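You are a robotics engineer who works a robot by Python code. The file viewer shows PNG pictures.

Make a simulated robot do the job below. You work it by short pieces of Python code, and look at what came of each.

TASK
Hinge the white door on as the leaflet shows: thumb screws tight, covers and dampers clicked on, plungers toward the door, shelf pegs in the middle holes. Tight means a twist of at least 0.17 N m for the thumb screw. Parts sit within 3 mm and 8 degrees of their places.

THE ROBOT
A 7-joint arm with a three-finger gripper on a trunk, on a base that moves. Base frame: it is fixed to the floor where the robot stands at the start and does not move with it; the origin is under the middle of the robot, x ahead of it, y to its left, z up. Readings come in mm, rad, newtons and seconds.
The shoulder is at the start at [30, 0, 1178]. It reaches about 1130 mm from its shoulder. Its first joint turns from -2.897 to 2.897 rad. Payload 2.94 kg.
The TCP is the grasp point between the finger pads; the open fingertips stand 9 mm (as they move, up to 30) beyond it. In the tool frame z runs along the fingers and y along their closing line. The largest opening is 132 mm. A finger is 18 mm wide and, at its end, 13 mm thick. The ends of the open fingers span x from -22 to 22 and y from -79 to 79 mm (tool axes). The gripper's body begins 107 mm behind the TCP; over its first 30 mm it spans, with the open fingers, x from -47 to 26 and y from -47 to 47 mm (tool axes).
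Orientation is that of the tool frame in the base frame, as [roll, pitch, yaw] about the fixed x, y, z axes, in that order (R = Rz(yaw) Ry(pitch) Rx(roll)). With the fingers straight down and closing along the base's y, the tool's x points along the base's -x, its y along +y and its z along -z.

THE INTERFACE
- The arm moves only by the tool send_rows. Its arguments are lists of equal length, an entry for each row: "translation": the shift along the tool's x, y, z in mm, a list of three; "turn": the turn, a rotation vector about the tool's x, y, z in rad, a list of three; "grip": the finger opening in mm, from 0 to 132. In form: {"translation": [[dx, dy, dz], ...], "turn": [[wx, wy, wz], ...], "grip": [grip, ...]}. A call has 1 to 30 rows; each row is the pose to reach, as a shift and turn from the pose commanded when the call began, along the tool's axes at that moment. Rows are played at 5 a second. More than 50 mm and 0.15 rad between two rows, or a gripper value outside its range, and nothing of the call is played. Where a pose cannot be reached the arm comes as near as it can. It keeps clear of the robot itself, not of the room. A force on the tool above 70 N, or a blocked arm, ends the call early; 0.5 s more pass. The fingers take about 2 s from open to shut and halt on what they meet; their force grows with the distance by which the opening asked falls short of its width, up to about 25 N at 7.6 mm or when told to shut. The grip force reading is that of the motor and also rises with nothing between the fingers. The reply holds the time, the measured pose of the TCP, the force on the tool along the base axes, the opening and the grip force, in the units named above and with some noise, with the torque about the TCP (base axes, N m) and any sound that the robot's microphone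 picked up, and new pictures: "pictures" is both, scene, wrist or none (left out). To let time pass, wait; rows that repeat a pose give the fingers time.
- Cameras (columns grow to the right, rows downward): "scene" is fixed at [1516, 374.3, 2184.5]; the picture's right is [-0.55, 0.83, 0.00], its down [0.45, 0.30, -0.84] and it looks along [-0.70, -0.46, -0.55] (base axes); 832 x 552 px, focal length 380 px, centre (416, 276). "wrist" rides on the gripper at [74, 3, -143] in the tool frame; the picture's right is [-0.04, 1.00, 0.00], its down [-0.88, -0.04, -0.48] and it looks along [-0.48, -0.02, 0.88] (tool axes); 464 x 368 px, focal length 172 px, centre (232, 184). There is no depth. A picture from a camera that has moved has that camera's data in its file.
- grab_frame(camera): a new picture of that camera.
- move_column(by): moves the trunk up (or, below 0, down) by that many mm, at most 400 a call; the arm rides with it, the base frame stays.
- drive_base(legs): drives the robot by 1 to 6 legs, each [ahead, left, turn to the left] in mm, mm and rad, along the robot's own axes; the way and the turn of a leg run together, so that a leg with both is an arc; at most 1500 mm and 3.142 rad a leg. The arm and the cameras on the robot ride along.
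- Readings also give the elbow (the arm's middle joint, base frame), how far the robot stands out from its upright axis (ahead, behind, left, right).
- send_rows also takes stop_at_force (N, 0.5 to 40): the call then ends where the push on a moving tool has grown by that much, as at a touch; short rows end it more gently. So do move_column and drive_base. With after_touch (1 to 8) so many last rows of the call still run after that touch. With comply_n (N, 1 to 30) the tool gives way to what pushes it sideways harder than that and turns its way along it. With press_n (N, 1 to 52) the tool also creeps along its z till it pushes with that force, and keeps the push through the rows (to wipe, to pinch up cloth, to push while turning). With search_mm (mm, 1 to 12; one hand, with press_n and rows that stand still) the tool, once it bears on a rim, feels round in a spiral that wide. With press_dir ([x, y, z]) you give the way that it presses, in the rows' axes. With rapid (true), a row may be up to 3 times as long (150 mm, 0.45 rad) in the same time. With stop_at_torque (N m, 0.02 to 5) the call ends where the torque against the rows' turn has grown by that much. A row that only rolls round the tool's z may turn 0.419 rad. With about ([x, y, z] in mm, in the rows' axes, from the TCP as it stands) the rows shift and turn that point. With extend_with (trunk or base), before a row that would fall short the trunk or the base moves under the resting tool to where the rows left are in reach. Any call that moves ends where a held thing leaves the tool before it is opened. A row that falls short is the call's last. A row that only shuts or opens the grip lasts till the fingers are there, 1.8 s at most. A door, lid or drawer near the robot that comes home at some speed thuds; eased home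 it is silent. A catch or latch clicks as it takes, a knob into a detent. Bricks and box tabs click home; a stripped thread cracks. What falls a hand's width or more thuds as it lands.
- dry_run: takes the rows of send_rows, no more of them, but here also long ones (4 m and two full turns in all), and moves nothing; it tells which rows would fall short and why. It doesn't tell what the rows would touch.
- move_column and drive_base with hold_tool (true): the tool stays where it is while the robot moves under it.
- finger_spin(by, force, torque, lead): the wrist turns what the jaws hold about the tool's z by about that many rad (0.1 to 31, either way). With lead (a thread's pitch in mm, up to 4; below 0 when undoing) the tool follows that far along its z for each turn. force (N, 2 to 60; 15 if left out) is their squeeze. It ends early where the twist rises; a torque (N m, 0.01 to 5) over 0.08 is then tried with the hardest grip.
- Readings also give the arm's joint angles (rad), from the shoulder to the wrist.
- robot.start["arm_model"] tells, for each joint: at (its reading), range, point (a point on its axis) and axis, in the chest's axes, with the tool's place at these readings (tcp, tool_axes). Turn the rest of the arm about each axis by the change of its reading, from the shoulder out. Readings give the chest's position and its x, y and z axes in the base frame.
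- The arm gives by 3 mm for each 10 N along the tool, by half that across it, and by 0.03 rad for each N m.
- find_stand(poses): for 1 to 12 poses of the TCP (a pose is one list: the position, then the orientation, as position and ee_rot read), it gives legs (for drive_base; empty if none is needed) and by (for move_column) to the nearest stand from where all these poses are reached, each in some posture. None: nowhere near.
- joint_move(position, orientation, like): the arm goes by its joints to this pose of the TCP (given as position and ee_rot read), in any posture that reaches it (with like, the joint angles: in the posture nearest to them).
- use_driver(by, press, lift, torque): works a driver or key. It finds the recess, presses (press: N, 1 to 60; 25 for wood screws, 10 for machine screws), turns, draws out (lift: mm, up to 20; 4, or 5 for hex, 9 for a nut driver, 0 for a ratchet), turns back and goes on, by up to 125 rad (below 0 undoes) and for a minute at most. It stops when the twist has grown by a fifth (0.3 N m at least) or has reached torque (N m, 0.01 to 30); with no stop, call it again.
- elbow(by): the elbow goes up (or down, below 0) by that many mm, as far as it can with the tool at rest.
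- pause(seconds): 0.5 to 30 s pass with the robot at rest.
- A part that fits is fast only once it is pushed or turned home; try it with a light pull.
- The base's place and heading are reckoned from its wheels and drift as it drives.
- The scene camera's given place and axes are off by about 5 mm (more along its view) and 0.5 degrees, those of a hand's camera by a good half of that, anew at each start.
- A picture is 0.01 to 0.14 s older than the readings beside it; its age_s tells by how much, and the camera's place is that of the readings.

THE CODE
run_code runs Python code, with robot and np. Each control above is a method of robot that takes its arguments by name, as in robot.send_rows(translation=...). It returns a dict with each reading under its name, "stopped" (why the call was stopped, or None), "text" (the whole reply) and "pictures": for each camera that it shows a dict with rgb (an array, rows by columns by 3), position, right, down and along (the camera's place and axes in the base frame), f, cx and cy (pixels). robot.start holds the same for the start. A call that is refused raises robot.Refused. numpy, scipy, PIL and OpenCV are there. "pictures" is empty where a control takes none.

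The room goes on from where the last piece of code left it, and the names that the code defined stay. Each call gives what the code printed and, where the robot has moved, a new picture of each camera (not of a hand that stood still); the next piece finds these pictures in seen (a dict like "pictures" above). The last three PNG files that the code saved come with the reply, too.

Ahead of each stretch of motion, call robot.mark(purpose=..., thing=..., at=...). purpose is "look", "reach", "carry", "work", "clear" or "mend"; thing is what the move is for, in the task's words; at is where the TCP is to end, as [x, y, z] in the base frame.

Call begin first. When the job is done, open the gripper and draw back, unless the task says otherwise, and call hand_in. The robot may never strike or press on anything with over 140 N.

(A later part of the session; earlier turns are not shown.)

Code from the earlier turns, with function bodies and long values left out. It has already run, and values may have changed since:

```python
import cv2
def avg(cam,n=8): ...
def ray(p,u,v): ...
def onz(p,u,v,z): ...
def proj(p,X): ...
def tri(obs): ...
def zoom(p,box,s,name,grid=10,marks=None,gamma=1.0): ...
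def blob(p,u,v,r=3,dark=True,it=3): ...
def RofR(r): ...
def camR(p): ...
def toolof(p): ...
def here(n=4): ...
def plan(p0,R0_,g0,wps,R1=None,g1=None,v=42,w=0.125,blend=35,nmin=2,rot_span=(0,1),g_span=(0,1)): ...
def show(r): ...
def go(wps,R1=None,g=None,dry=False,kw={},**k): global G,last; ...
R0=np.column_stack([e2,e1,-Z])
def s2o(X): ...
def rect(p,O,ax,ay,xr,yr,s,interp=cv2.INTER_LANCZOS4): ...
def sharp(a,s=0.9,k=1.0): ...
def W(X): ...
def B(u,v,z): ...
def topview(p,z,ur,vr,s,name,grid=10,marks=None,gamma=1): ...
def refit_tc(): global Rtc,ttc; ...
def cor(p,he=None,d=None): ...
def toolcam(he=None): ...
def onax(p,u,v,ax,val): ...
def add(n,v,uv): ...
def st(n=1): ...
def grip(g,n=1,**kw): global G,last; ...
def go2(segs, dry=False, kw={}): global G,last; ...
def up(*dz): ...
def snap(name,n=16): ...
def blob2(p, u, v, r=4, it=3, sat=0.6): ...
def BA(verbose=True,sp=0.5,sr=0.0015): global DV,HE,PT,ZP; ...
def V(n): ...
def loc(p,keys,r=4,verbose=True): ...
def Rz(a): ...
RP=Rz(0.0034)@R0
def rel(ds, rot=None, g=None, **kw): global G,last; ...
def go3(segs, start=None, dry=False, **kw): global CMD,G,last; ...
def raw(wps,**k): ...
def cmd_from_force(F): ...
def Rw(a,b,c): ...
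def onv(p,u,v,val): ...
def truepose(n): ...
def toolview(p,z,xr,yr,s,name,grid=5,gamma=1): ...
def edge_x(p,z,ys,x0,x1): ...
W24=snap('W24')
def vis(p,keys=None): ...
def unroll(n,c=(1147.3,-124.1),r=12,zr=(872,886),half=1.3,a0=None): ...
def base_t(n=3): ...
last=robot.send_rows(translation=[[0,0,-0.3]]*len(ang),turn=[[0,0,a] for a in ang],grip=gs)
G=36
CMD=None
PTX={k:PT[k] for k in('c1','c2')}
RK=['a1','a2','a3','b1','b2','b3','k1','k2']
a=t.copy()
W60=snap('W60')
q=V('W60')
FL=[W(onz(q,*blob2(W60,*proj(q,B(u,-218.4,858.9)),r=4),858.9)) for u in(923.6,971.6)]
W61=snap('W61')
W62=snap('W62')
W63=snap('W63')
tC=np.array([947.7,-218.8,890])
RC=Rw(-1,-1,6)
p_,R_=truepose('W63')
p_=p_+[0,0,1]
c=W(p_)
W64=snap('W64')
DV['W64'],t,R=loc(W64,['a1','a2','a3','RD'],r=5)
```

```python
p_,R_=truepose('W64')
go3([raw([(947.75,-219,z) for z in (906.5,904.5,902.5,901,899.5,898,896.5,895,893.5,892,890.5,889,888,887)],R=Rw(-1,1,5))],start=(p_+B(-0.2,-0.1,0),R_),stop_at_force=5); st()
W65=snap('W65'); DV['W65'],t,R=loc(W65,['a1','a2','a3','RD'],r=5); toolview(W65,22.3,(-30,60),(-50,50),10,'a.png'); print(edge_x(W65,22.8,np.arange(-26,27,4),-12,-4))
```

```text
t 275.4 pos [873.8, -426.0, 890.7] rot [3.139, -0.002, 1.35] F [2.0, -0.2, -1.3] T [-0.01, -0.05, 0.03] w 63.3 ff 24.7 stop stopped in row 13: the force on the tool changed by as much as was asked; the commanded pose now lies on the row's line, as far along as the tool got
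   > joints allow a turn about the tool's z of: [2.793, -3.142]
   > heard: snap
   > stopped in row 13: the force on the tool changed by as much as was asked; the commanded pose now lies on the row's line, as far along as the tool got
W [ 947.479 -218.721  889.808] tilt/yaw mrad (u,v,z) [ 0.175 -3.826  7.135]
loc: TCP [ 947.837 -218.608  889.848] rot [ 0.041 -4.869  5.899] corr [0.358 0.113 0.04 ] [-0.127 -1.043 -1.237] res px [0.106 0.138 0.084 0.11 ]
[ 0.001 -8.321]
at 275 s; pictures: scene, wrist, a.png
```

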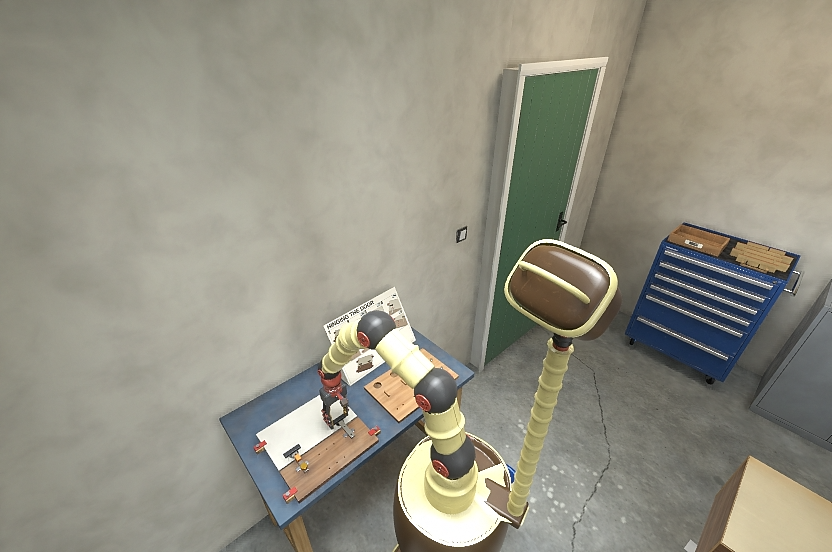

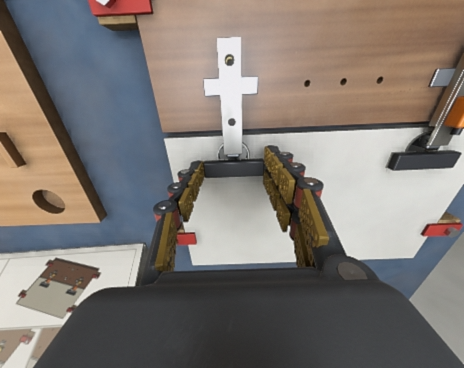

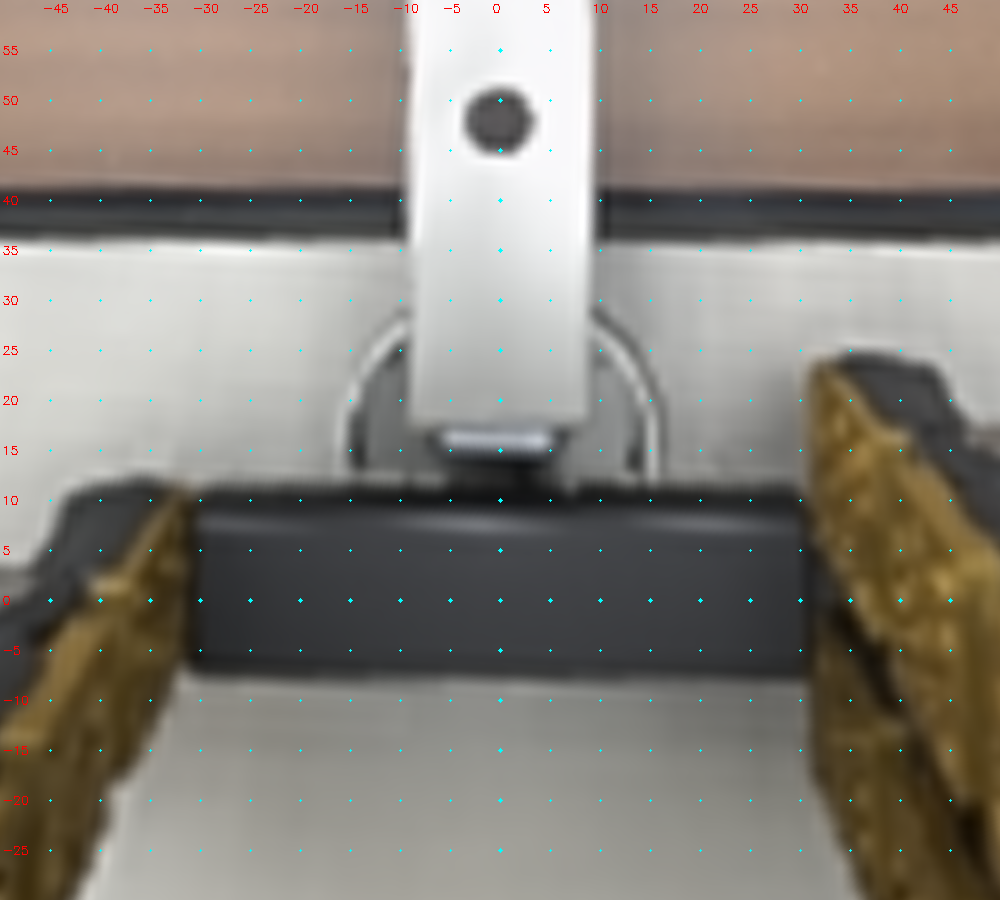

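```python
robot.mark(purpose='work',thing='cover',at=B(*tC).tolist())
rel([(0,0,z) for z in (-2.5,-4.5,-4.5,-2,1.2,1.2,1.2)])
W66=snap('W66'); DV['W66'],t,R=loc(W66,['a1','a2','a3','RD'],r=5)
assert last['mean force'][2]<-1.5 and t[2]<890.5
a=t.copy(); p_,R_=truepose('W66'); s0=(p_-np.array(last['mean force'])*[.15,.15,.3],R_)
robot.mark(purpose='clear',thing='cover',at=B(*(a+[0,0,20])).tolist())
go3([raw([a+[0,0,.5]],g=76),raw([a+[0,0,6],a+[0,0,18]])],start=s0)
W67=snap('W67'); DV['W67'],t,R=loc(W67,['a1','a2','a3','RD'],r=5)
robot.mark(purpose='reach',thing='thumb screw',at=B(487.3,-89.2,888.5).tolist())
go3([dict(wps=[(925,-212,930),(525,-98,928),(487.3,-89.2,915)],R=RP,g=42,blend=30),raw([(487.3,-89.2,z) for z in(913,912)])],start=truepose('W67')); st()
W68=snap('W68'); BK=['k1','k2','k3','k4','dh1']; zoom(W68,(100,80,464,280),5,'b.png',grid=20)
```

```text
t 277.1 pos [873.8, -426.1, 890.7] rot [3.137, -0.004, 1.35] F [3.9, 1.0, -4.9] T [-0.04, -0.08, 0.07] w 63.3 ff 24.7 stop None
   > mean force: [3.47, 1.25, -2.77]
   > joints allow a turn about the tool's z of: [2.793, -3.142]
loc: TCP [ 947.797 -218.664  889.859] rot [ 1.849 -5.524  6.235] corr [0.374 0.14  0.084] [-0.103 -1.307 -1.114] res px [0.105 0.165 0.13  0.12 ]
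t 279.6 pos [874.4, -426.5, 908.9] rot [3.139, -0.004, 1.35] F [-1.6, 0.4, 0.3] T [0.0, -0.01, 0.05] w 76.2 ff 0.1 stop None
   > joints allow a turn about the tool's z of: [2.793, -3.142]
rows 3 actual-cmd [-1.465  0.344  0.692] [1.871 3.814 1.661]
loc: TCP [ 946.852 -218.348  908.355] rot [ 3.362 -2.614  6.088] corr [ 0.521 -0.028 -0.196] [-0.369 -0.898 -1.801] res px [0.121 0.088 0.112 0.149]
t 284.2 pos [456.8, -197.1, 911.3] rot [-3.137, 0.001, 1.353] F [-0.3, 0.2, 0.3] T [0.02, -0.02, 0.03] w 42.7 ff 0.0 stop None
   > joints allow a turn about the tool's z of: [3.665, -2.094]
rows 17 actual-cmd [ 1.256 -0.298 -0.272] [-0.982  6.193  4.313]
W [488.556 -89.498 911.728] tilt/yaw mrad (u,v,z) [-0.971  6.195  7.713]
at 284 s; pictures: scene, wrist, b.png
```

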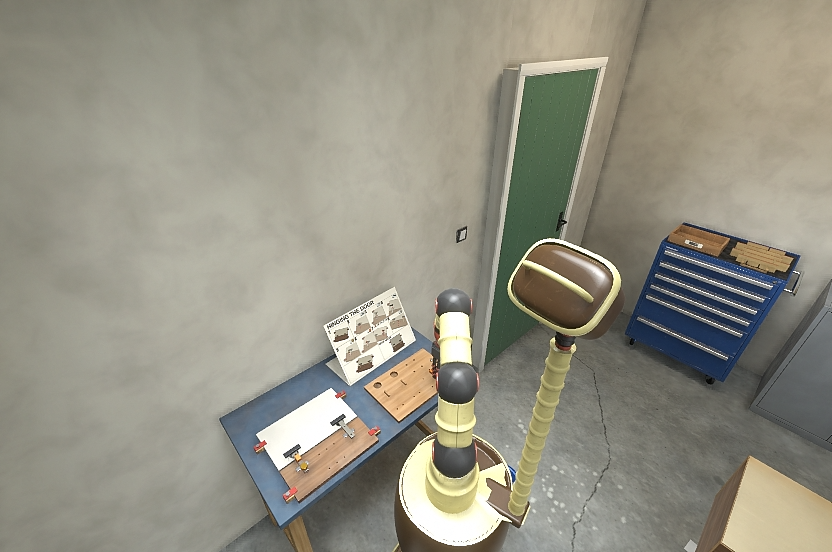

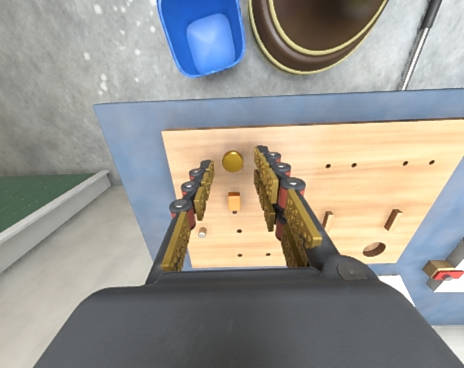

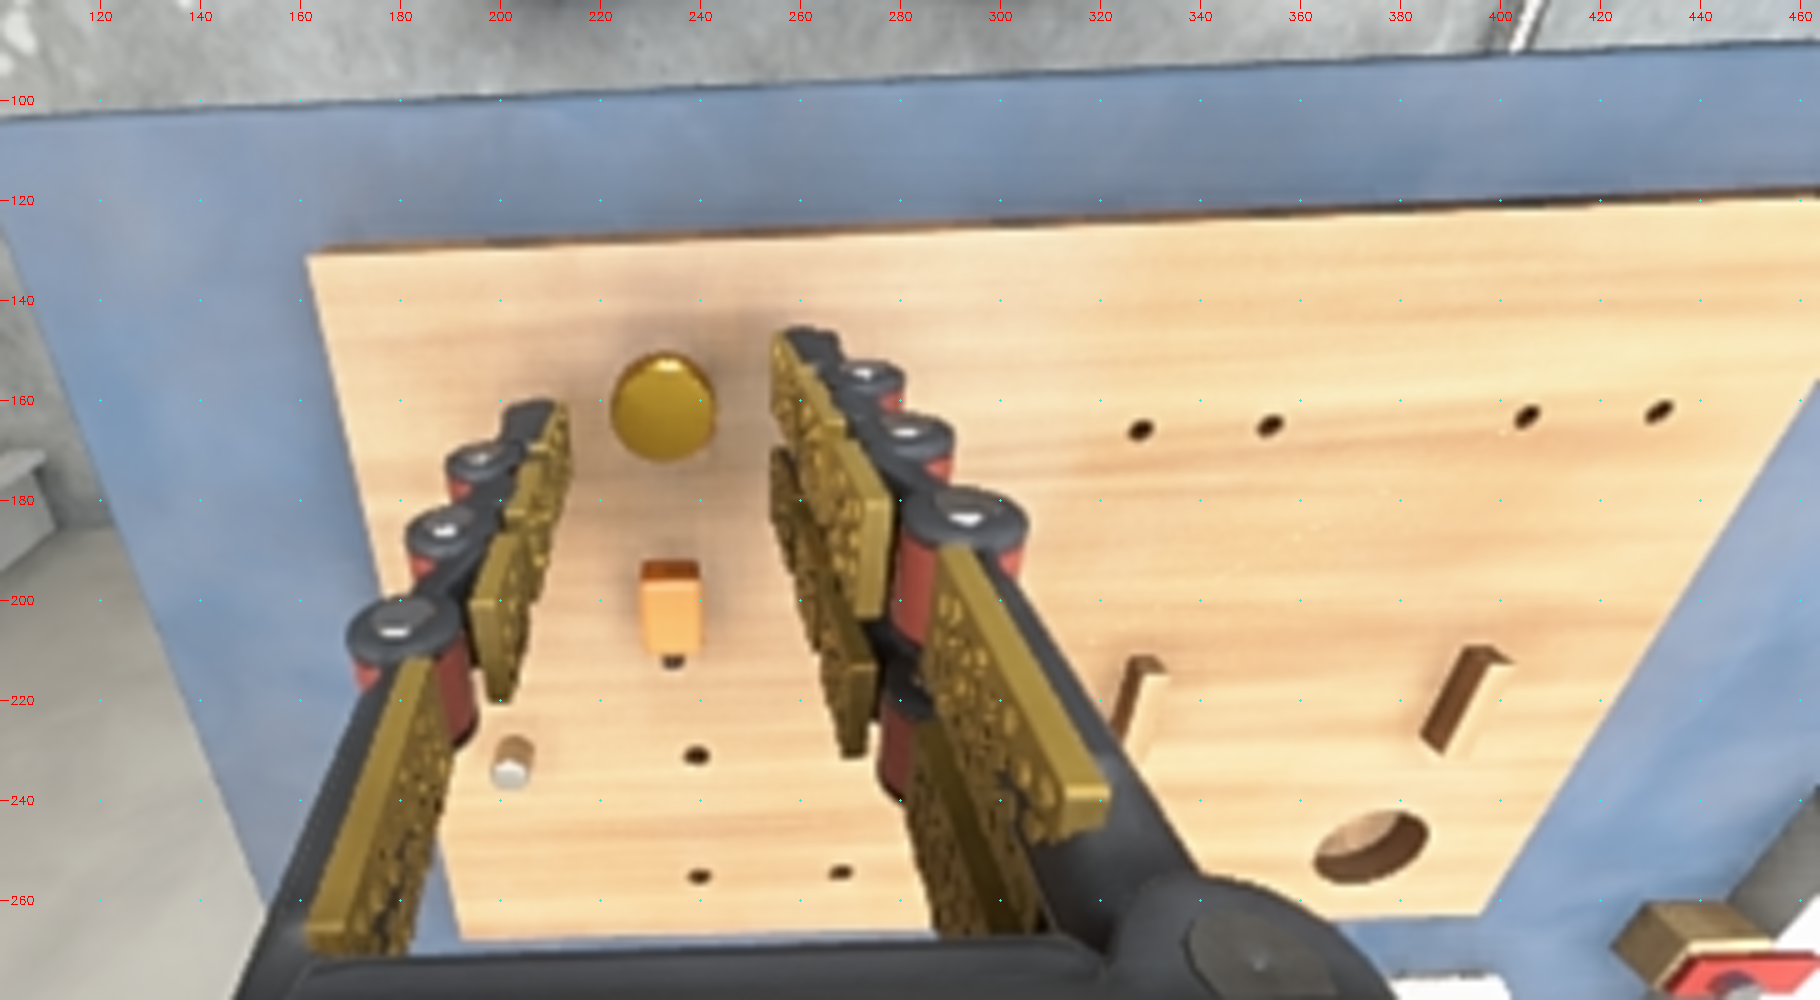

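```python
BK=['k1','k2','k3','k4','c1']; DV['W68'],t,R=loc(W68,BK,r=4.5)
topview(V('W68'),870,(465,510),(-110,-65),9,'b.png',grid=5)
p_,R_=truepose('W68')
go3([dict(wps=[(487.4,-89.2,901),(487.4,-89.2,890)],R=Rw(0,2,4),g=34,v=7,blend=4),raw([(487.4,-89.2,889.8)])],start=(p_,R_),stop_at_force=5); st()
W69=snap('W69'); DV['W69'],t,R=loc(W69,BK,r=5); toolview(W69,t[2]-870,(-30,30),(-40,40),12,'a.png')
```

```text
loc: TCP [488.711 -89.759 911.651] rot [-1.271  6.937  8.077] corr [ 0.155 -0.261 -0.077] [-0.302  0.741  0.365] res px [0.11  0.096 0.038 0.009 0.033]
t 286.0 pos [455.8, -195.9, 889.1] rot [3.139, 0.003, 1.344] F [0.0, 0.2, 0.7] T [0.03, 0.0, -0.02] w 35.9 ff 0.1 stop None
   > joints allow a turn about the tool's z of: [3.665, -2.094]
rows 7 actual-cmd [-0.041  0.49   0.025] [-4.053 -5.194 -4.594]
W [487.359 -88.71  889.825] tilt/yaw mrad (u,v,z) [-4.059 -3.186 -0.598]
loc: TCP [487.948 -88.565 888.963] rot [-3.451 -1.948 -0.298] corr [ 0.589  0.145 -0.862] [0.608 1.239 0.299] res px [0.127 0.124 0.033 0.077 0.049]
at 286 s; pictures: scene, wrist, b.png, a.png
```

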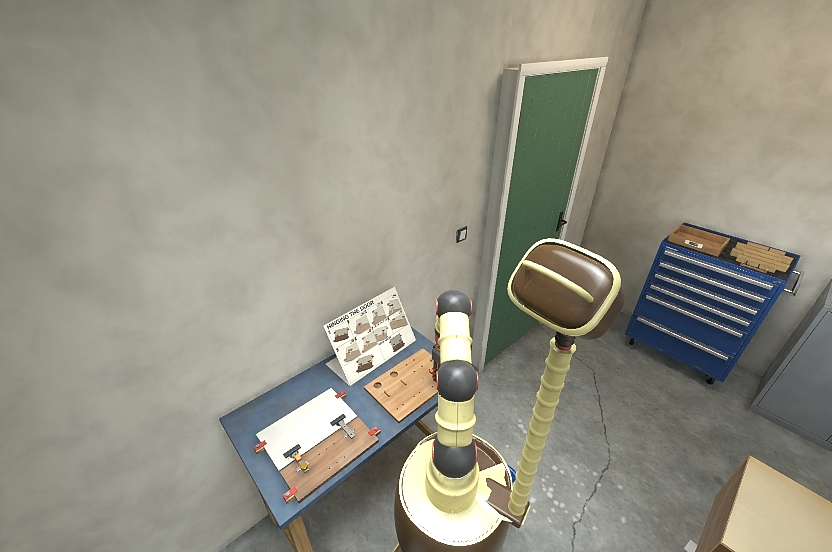

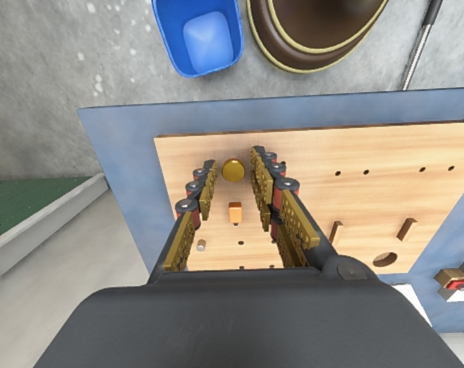

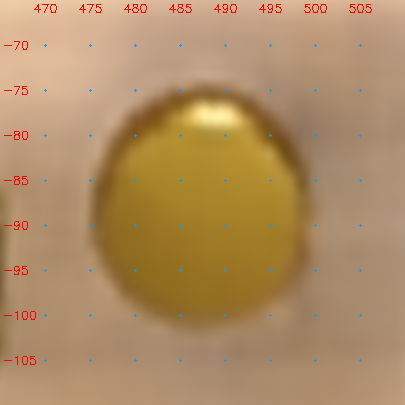

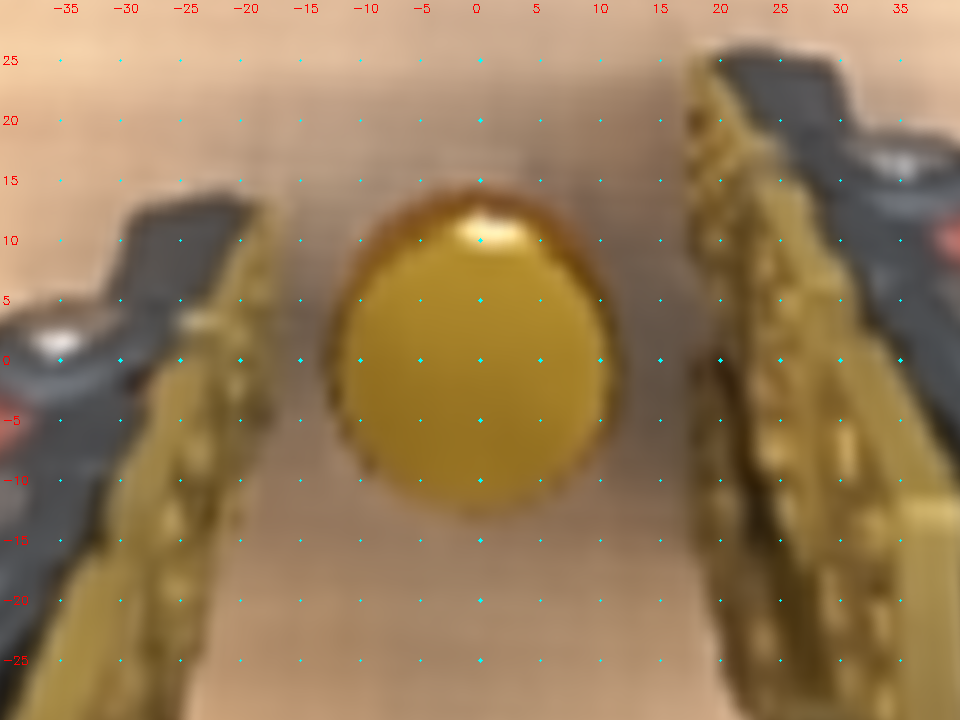

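```python
c=W(CMD[0])+[-0.6,-0.6,0.6]
go3([raw([c],g=29,R=Rw(2,3,6)),raw([c]*2,g=0)]); st()
W70=snap('W70'); DV['W70'],t,R=loc(W70,BK,r=5); zk=t[2]-870; toolview(W70,zk,(-30,30),(-40,40),12,'a.png')
RS=Rz(2.85)@R0; tS=np.array([947.4,-124.6,926])
seg=[raw([t+[0,0,z] for z in(4,11,21)]),dict(wps=[t+[0,0,52],(925,-123,942),(tS[0],tS[1],928)],R=RS,blend=22,w=0.142),raw([(tS[0],tS[1],z) for z in(927,926.5)])]
go3(seg,start=truepose('W70'),dry=True)
```

```text
t 287.2 pos [453.7, -196.8, 890.7] rot [3.137, 0.001, 1.344] F [-0.7, -0.1, -0.1] T [0.01, -0.01, 0.03] w 24.2 ff 25.1 stop None
   > mean force: [0.19, 0.1, 0.24]
   > joints allow a turn about the tool's z of: [3.665, -2.094]
rows 3 actual-cmd [-1.146  0.681  0.546] [-2.316 -6.316 -5.085]
W [485.654 -89.119 890.946] tilt/yaw mrad (u,v,z) [-0.328 -3.314  0.918]
loc: TCP [486.393 -89.319 890.262] rot [-0.097 -2.59   0.542] corr [ 0.739 -0.2   -0.684] [ 0.231  0.724 -0.376] res px [0.192 0.094 0.022 0.038 0.058]
28 every row is in reach
at 287 s; pictures: scene, wrist, a.png
```

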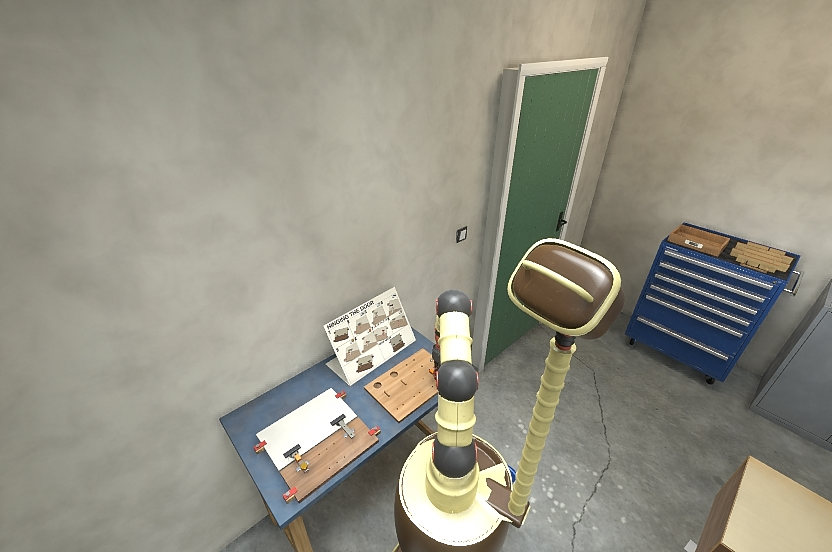

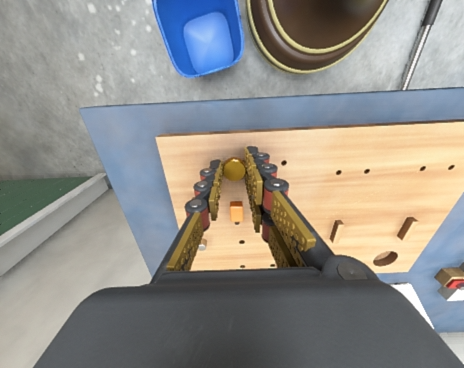

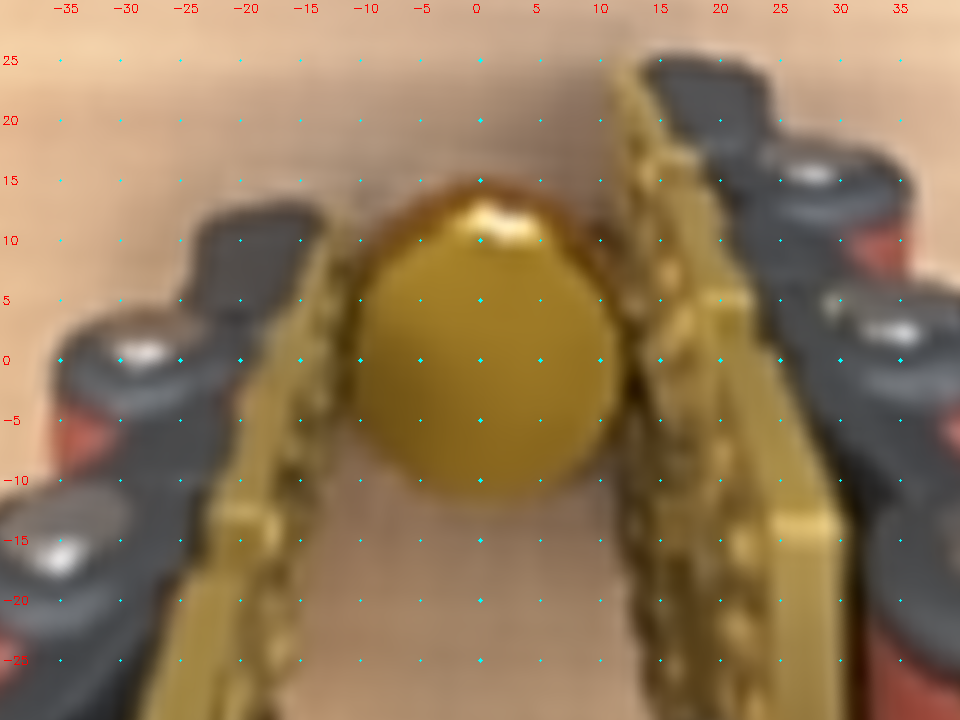

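```python
tS=np.array([947.45,-124.5,0])-W(RS@[0,0.5,0])*[1,1,0]
robot.mark(purpose='carry',thing='thumb screw',at=B(tS[0],tS[1],907).tolist())
seg=[raw([t+[0,0,z] for z in(4,11,21)]),dict(wps=[t+[0,0,52],(925,-123,944),(tS[0],tS[1],931)],R=RS,blend=22,w=0.142),raw([(tS[0],tS[1],z) for z in(929.5,929,928.7)])]
go3(seg,start=truepose('W70')); st()
W71=snap('W71'); zoom(W71,(0,0,464,280),4,'b.png',grid=20,marks=[proj(cor(W71),B(*PT[k])) for k in RK+['RD']]); print(vis(W71,RK+['RD']))
```

```text
t 294.0 pos [895.3, -335.6, 927.6] rot [3.14, 0.001, -2.087] F [-0.3, 0.2, -0.4] T [-0.02, -0.03, 0.02] w 24.2 ff 25.0 stop None
   > joints allow a turn about the tool's z of: [5.585, -0.349]
rows 29 actual-cmd [1.587 0.4   0.27 ] [1.141 1.744 0.899]
W [ 949.515 -124.244  928.97 ] tilt/yaw mrad (u,v,z) [   2.725   -1.261 2850.898]
['a1', 'a2', 'a3', 'k1', 'k2', 'RD']
at 294 s; pictures: scene, wrist, b.png
```

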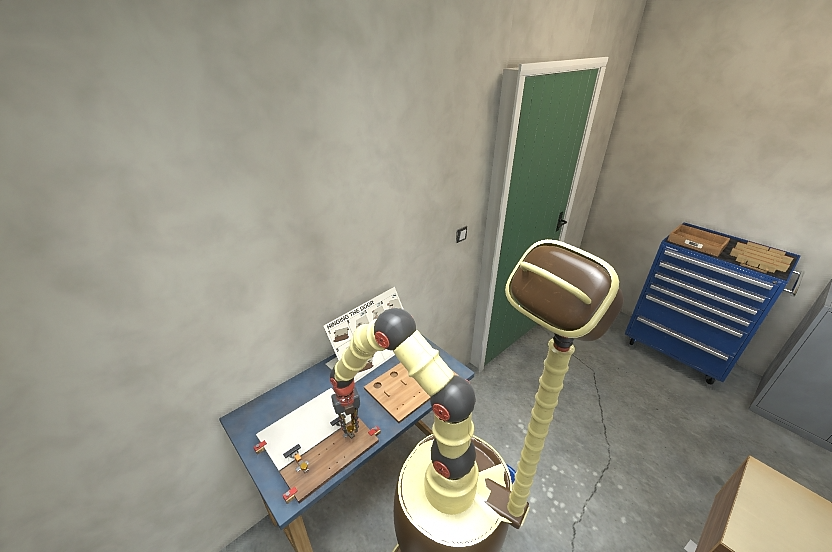

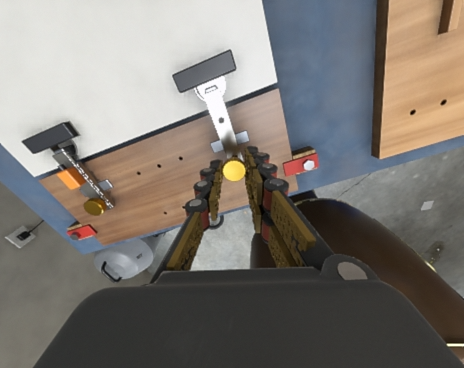

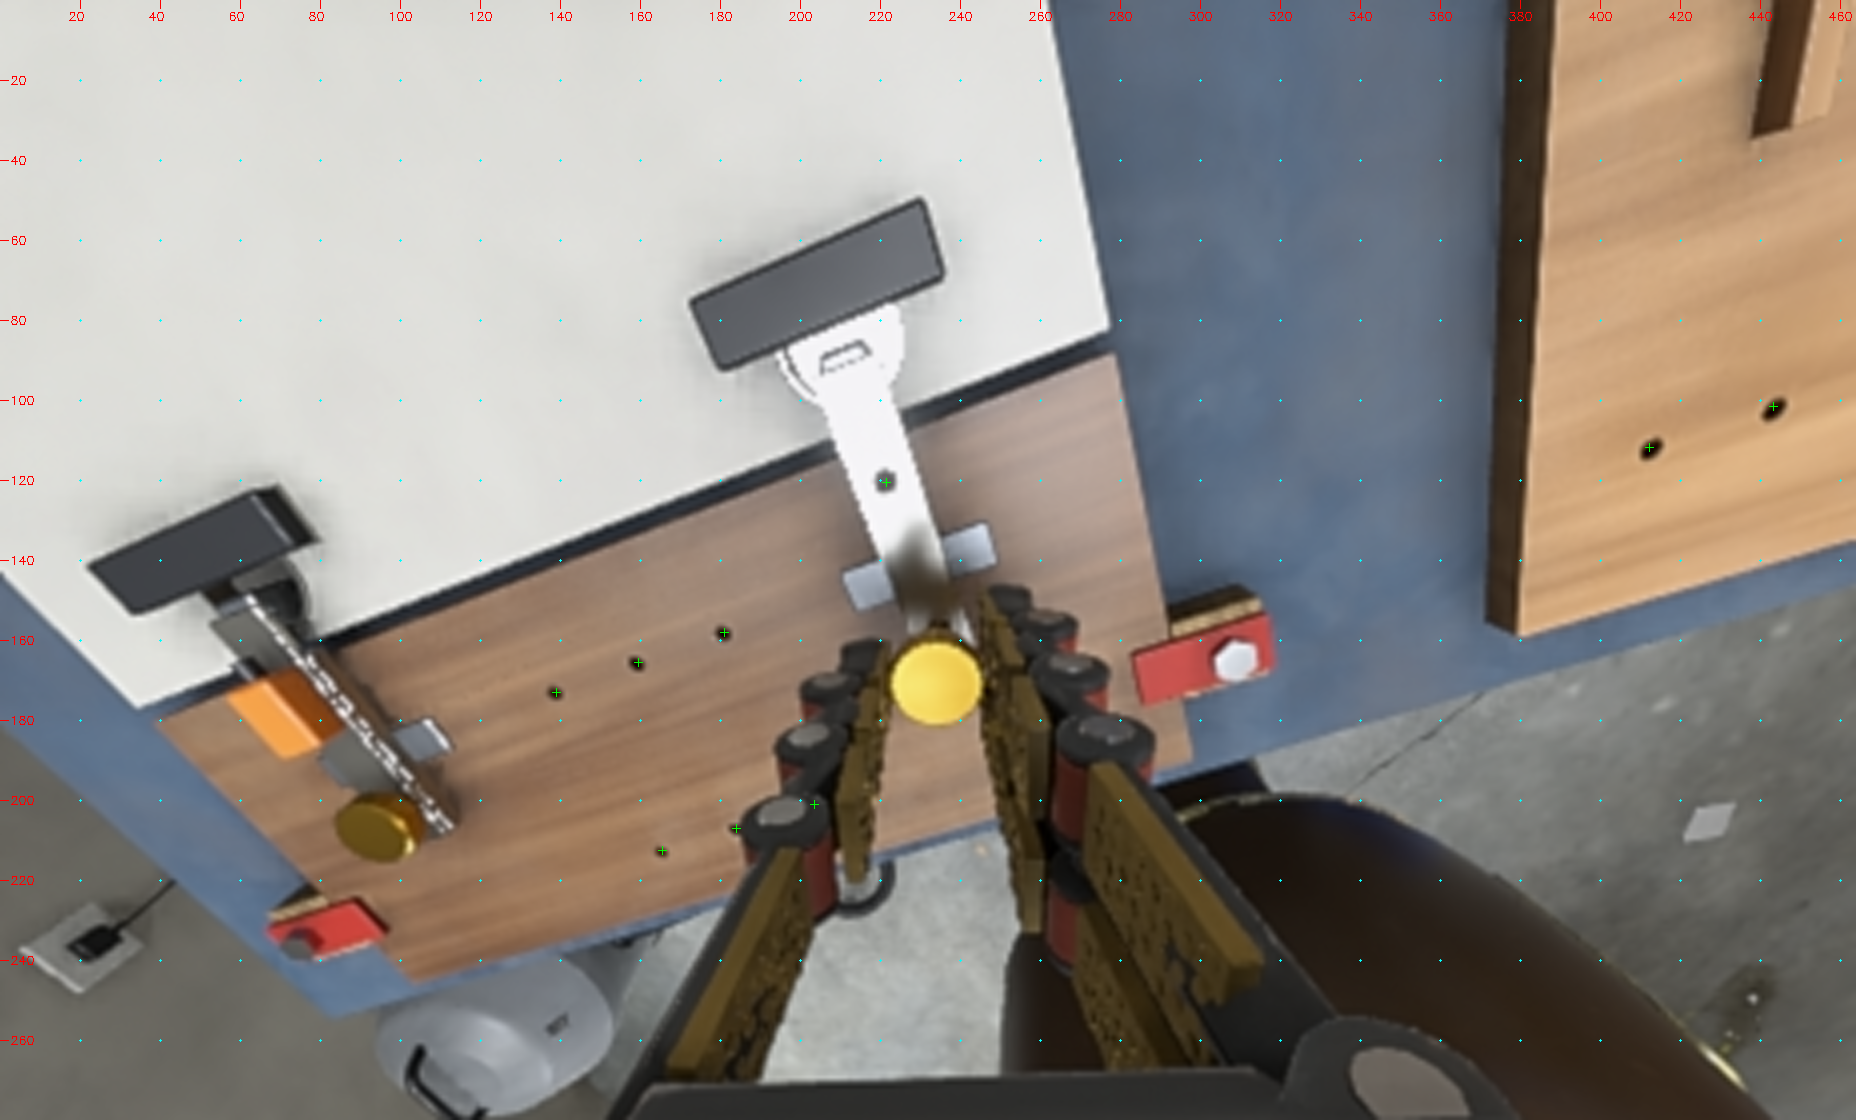

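```python
SK=['a1','a2','a3','b3','k1','k2','RD']; DV['W71'],t,R=loc(W71,SK,r=4.5)
def knob(p,z):
    q=toolcam(); q['rgb']=p['rgb']; a=rect(q,[0,0,z],np.array([0,1.,0]),np.array([1.,0,0]),(-14,14),(-14,14),5,cv2.INTER_CUBIC)
    m=(a[...,0]>190)&(a[...,0]-a[...,2]>70); yy,xx=np.nonzero(m); return (yy.mean()+.5)/5-14,(xx.mean()+.5)/5-14,2*np.sqrt(m.sum()/25/np.pi)
kx,ky,kd=knob(W71,zk); print(kx,ky,kd)
tS=np.array([947.45,-124.5,0])-W(RS@[kx,ky,0])*[1,1,0]; print(tS)
p_,R_=truepose('W71')
go3([raw([(tS[0],tS[1],z) for z in (927,925,923.5,922,920.5,919,917.5,916,914,912,910,908.5,907,905.5,904,903)],R=RS)],start=(p_+B(-0.2,0,0),R_),stop_at_force=3); st()
W72=snap('W72'); DV['W72'],t,R=loc(W72,vis(W72,SK),r=5); toolview(W72,zk,(-30,50),(-40,40),10,'a.png'); print(knob(W72,zk))
```

```text
loc: TCP [ 949.285 -124.47   928.119] rot [   1.985    0.13  2852.137] corr [-0.231 -0.225 -0.852] [-1.029 -0.369  1.239] res px [0.035 0.123 0.152 0.08  0.118 0.198 0.447]
-0.6226048480184687 0.19334359368987997 23.01008327413593
[ 947.456 -125.152    0.   ]
t 296.5 pos [893.5, -334.7, 917.3] rot [3.14, 0.001, -2.087] F [0.1, 0.6, 0.0] T [-0.02, 0.02, -0.01] w 24.2 ff 25.2 stop stopped in row 10: the force on the tool changed by as much as was asked; the commanded pose now lies on the row's line, as far along as the tool got
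   > joints allow a turn about the tool's z of: [5.585, -0.349]
   > stopped in row 10: the force on the tool changed by as much as was asked; the commanded pose now lies on the row's line, as far along as the tool got
W [ 947.464 -124.169  917.771] tilt/yaw mrad (u,v,z) [   1.285    2.958 2850.307]
loc: TCP [ 946.965 -124.497  917.541] rot [   3.411    4.426 2852.178] corr [-0.499 -0.327 -0.229] [-0.792  1.608  1.873] res px [0.119 0.072 0.069 0.114 0.134 0.266]
(np.float64(-0.5845254074784272), np.float64(0.20874400767018209), np.float64(23.04767966766958))
at 297 s; pictures: scene, wrist, a.png
```

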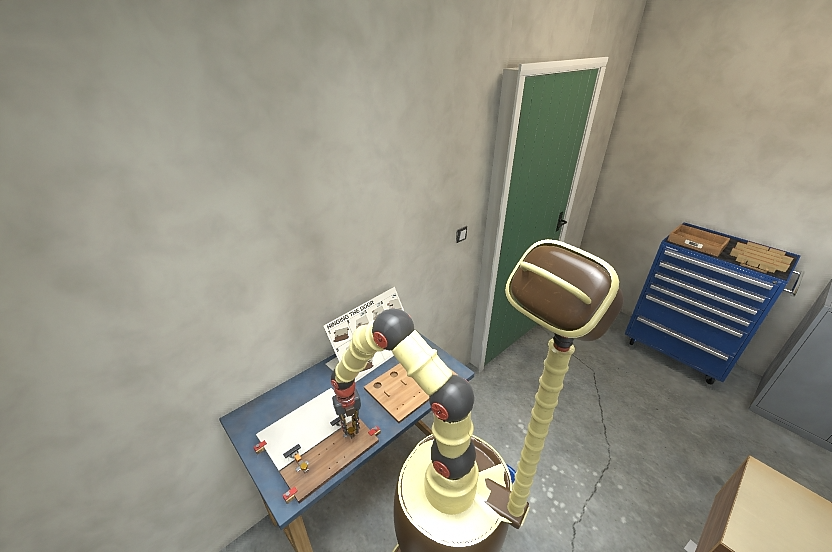

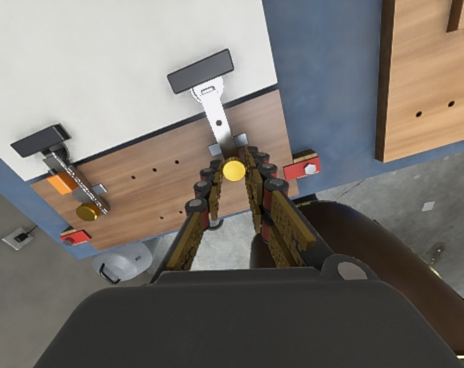

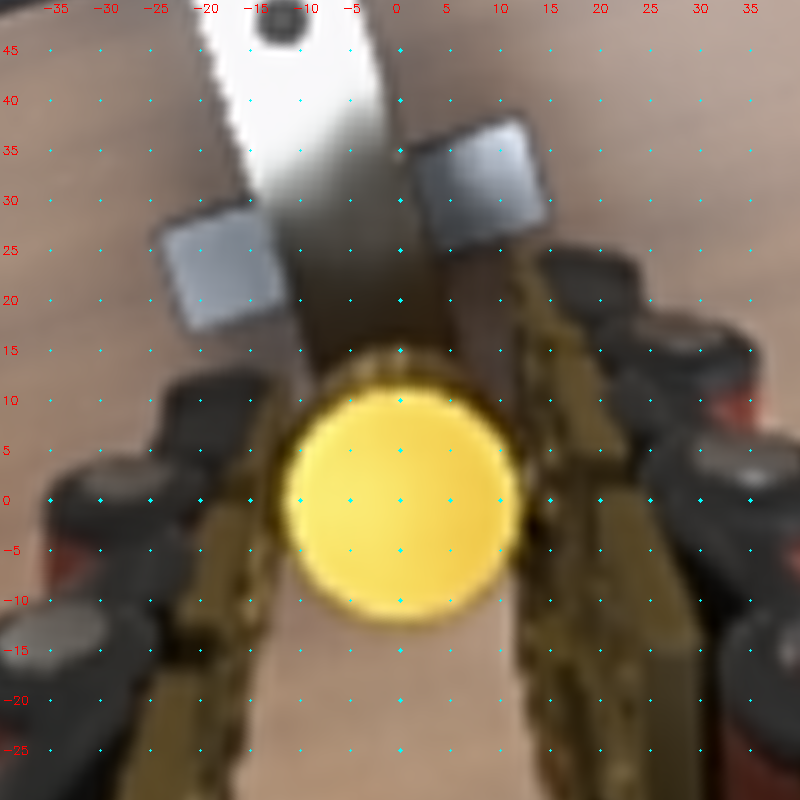

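```python
print('tip',t+W(R@[kx,ky,50.5]))
rel([(0.7,-0.6,0.3)]+[(0.7,-0.6,-z) for z in (0.7,2,3.5,5.5,7.5,9,10.5,12,13,14)],stop_at_force=3); st()
W73=snap('W73'); DV['W73'],t,R=loc(W73,vis(W73,SK),r=5); print(knob(W73,zk)); print('tip',t+W(R@[kx,ky,50.5]))
```

```text
tip [ 946.817 -123.981  867.04 ]
t 298.8 pos [894.1, -336.7, 906.4] rot [-3.142, 0.001, -2.087] F [0.8, -0.7, -2.2] T [-0.04, -0.02, 0.0] w 24.2 ff 24.7 stop stopped in row 9: the force on the tool changed by as much as was asked; the commanded pose now lies on the row's line, as far along as the tool got
   > joints allow a turn about the tool's z of: [5.585, -0.349]
   > stopped in row 9: the force on the tool changed by as much as was asked; the commanded pose now lies on the row's line, as far along as the tool got
W [ 946.571 -124.892  907.164] tilt/yaw mrad (u,v,z) [   1.638   -0.922 2850.943]
loc: TCP [ 948.116 -125.481  906.823] rot [   0.924    0.471 2852.645] corr [ 1.545 -0.589 -0.341] [-1.028 -0.351  1.702] res px [0.133 0.099 0.094 0.095 0.343]
(np.float64(-1.2298211318541696), np.float64(0.33680969602189315), np.float64(22.826750782523078))
tip [ 948.074 -124.841  856.323]
at 299 s; pictures: scene, wrist
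```

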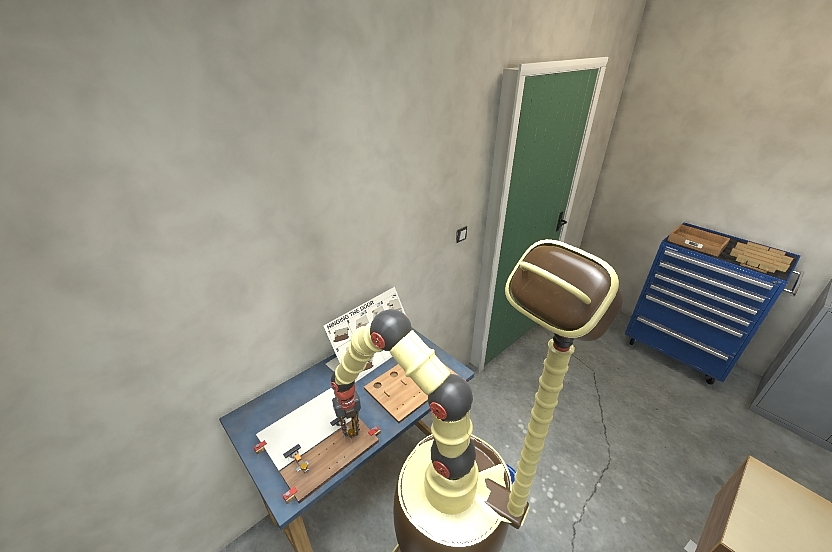

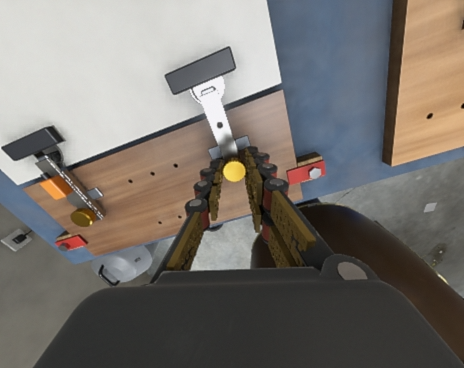

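```python
robot.mark(purpose='work',thing='thumb screw',at=B(947.6,-124.4,903).tolist())
def sweep(A,w=0.38):
    n=3
    while True:
        k=np.arange(n)+1; vel=np.minimum(1,np.minimum(k/2.5,(n+1-k)/2.5))
        if vel.sum()*w>=abs(A): return A*np.cumsum(vel)/vel.sum()
        n+=1
ang=np.r_[0,sweep(5.4)]; _,R=here(1); sh=R.T@B(-0.4,0.9,0)
last=robot.send_rows(translation=[(sh*min(1,a/1.5)).tolist() for a in ang],turn=[[0,0,float(a)] for a in ang],grip=[0]*len(ang),press_n=4,stop_at_torque=0.15); show(last); CMD=None; st()
W74=snap('W74'); print(vis(W74,SK)); DV['W74'],t,R=loc(W74,vis(W74,SK),r=5); toolview(W74,zk,(-30,50),(-40,40),10,'a.png'); print(knob(W74,zk))
```

```text
t 303.1 pos [894.3, -335.3, 906.6] rot [-3.136, -0.005, -1.206] F [2.9, -1.1, 2.1] T [-0.04, -0.06, -0.01] w 23.9 ff 25.6 stop None
   > joints allow a turn about the tool's z of: [0.175, -5.585]
W [ 948.465 -125.056  905.259] tilt/yaw mrad (u,v,z) [    9.237    -2.802 -2551.693]
['a1', 'a2', 'a3', 'b3', 'k1', 'k2', 'RD']
loc: TCP [ 947.908 -124.673  906.543] rot [    7.882    -1.723 -2546.765] corr [-0.557  0.383  1.284] [0.462 1.2   4.935] res px [0.164 0.176 0.041 0.153 0.189 0.18  0.41 ]
(np.float64(-0.6610684089162184), np.float64(0.4784396617986175), np.float64(23.02335959985299))
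at 303 s; pictures: scene, wrist, a.png
```

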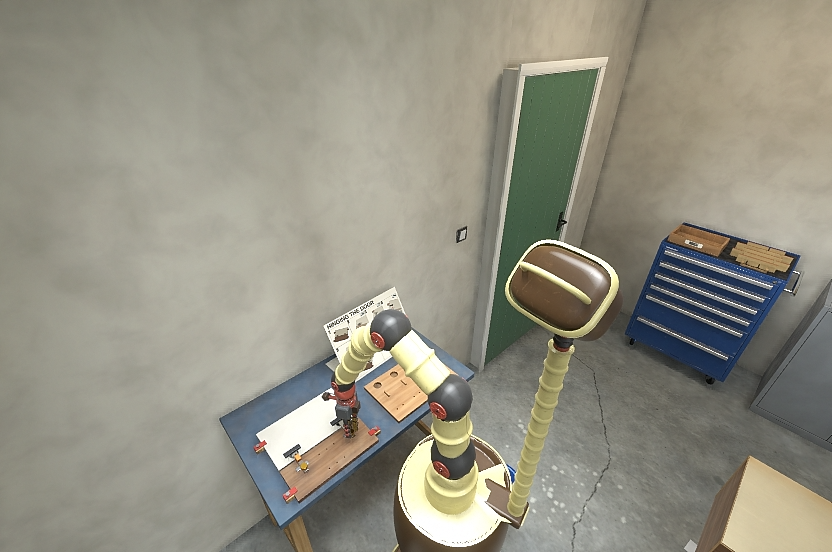

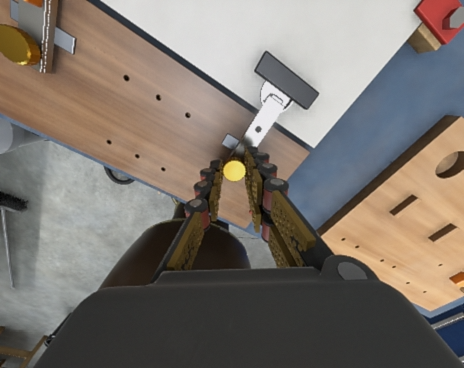

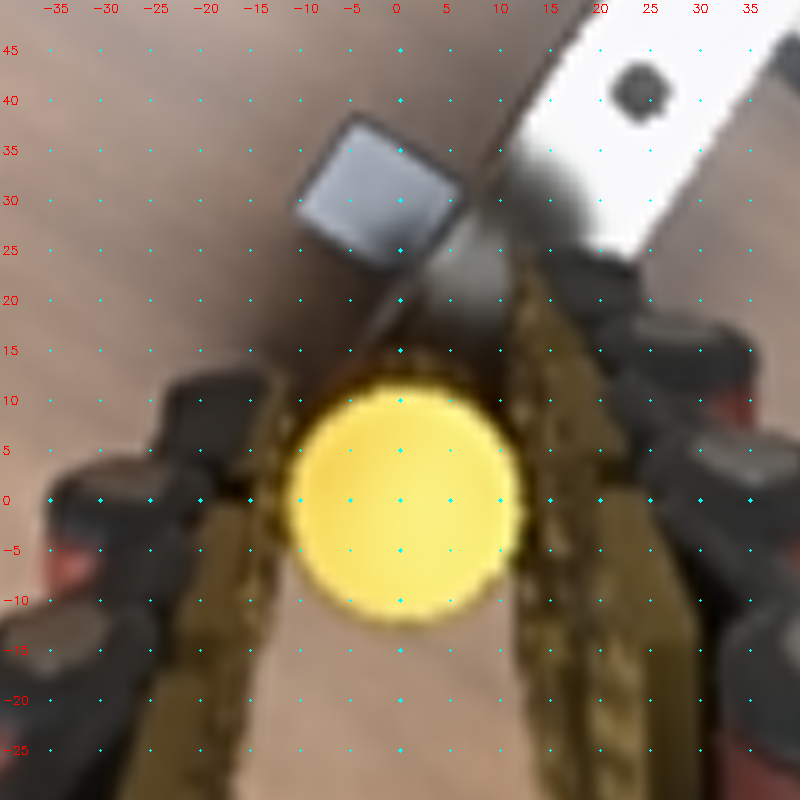

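```python
def back(A,dxy=(0,0),dz=0):
    global last,G
    a=sweep(-A,0.41); ang=np.r_[0,a,a[-1],a[-1]]; gs=[34]*(1+len(a))+[0,0]; gs[-3]=28
    _,R=here(1); sh=(R.T@B(dxy[0],dxy[1],dz)).tolist()
    last=robot.send_rows(translation=[[0,0,0]]+[sh]*(len(ang)-1),turn=[[0,0,float(x)] for x in ang],grip=gs); G=0; show(last)
def fwd(A,dz,tq,w=0.38):
    global last
    ang=sweep(A,w)
    last=robot.send_rows(translation=[[0,0,float(dz*a/A)] for a in ang],turn=[[0,0,float(a)] for a in ang],grip=[0]*len(ang),stop_at_torque=tq); show(last)
for i in range(3):
    back(5.4,dxy=(0.2,0.1) if i==0 else (0,0))
    if last['stopped'] or not 23<last['grip_width']<25: break
    fwd(5.4,0.75,0.13)
    n='W75_%d'%i; p=snap(n); DV[n],t,R=loc(p,vis(p,SK+['b1','b2']),r=5); print(knob(p,zk))
    if last['stopped']: break
toolview(p,zk,(-30,50),(-40,40),10,'a.png')
```

```text
t 308.3 pos [895.8, -334.6, 904.7] rot [-3.139, -0.004, -2.086] F [2.0, -2.3, 0.3] T [-0.03, -0.03, 0.0] w 23.9 ff 24.5 stop None
   > mean force: [2.24, -1.28, 0.23]
   > joints allow a turn about the tool's z of: [5.585, -0.349]
t 311.9 pos [895.7, -335.8, 905.0] rot [-3.137, -0.005, -1.208] F [2.9, -1.0, 0.4] T [-0.03, -0.02, 0.03] w 23.9 ff 24.7 stop None
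   > joints allow a turn about the tool's z of: [0.175, -5.585]
loc: TCP [ 947.654 -123.784  904.658] rot [    6.881    -7.593 -2551.013] corr [-0.078  0.085 -1.022] [ 0.609  0.35  -1.606] res px [0.227 0.139 0.061 0.038 0.145 0.06  0.306 0.064 0.123]
(np.float64(-0.4492380952380959), np.float64(0.5585523809523814), np.float64(23.12489154112443))
t 317.0 pos [894.7, -334.5, 903.6] rot [-3.135, 0.0, -2.09] F [1.5, -1.0, -1.4] T [0.0, -0.04, -0.03] w 23.9 ff 25.2 stop None
   > mean force: [1.48, -1.16, -0.31]
   > joints allow a turn about the tool's z of: [5.585, -0.349]
t 320.6 pos [896.2, -335.2, 902.9] rot [3.14, 0.0, -1.206] F [0.7, 0.1, -0.1] T [-0.08, 0.02, 0.0] w 23.9 ff 25.3 stop None
   > joints allow a turn about the tool's z of: [0.175, -5.585]
loc: TCP [ 947.604 -123.678  902.84 ] rot [    3.32     -2.734 -2547.163] corr [ 0.237  0.351 -1.041] [ 0.021 -1.108  2.419] res px [0.204 0.064 0.018 0.09  0.118 0.227 0.311 0.029 0.06 ]
(np.float64(-0.7129919035963095), np.float64(0.5724533986066653), np.float64(23.25884816079842))
t 325.3 pos [896.2, -335.2, 903.3] rot [-3.138, 0.001, -2.09] F [0.9, -3.6, 0.4] T [-0.06, -0.09, -0.02] w 23.9 ff 25.1 stop None
   > mean force: [1.51, -2.65, 0.4]
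   > joints allow a turn about the tool's z of: [5.585, -0.349]
t 328.9 pos [895.1, -335.2, 902.5] rot [-3.139, 0.0, -1.21] F [2.3, -2.2, -0.5] T [-0.04, 0.01, 0.01] w 23.9 ff 24.7 stop None
   > joints allow a turn about the tool's z of: [0.175, -5.585]
loc: TCP [ 947.75  -124.01   902.155] rot [    6.45     -1.932 -2550.352] corr [ 0.694 -0.116 -0.907] [-0.64  -2.084  2.245] res px [0.19  0.051 0.075 0.046 0.127 0.11  0.255 0.041 0.063]
(np.float64(-1.0113864195195763), np.float64(0.5003782863627784), np.float64(23.206236184292884))
at 329 s; pictures: scene, wrist, a.png
```

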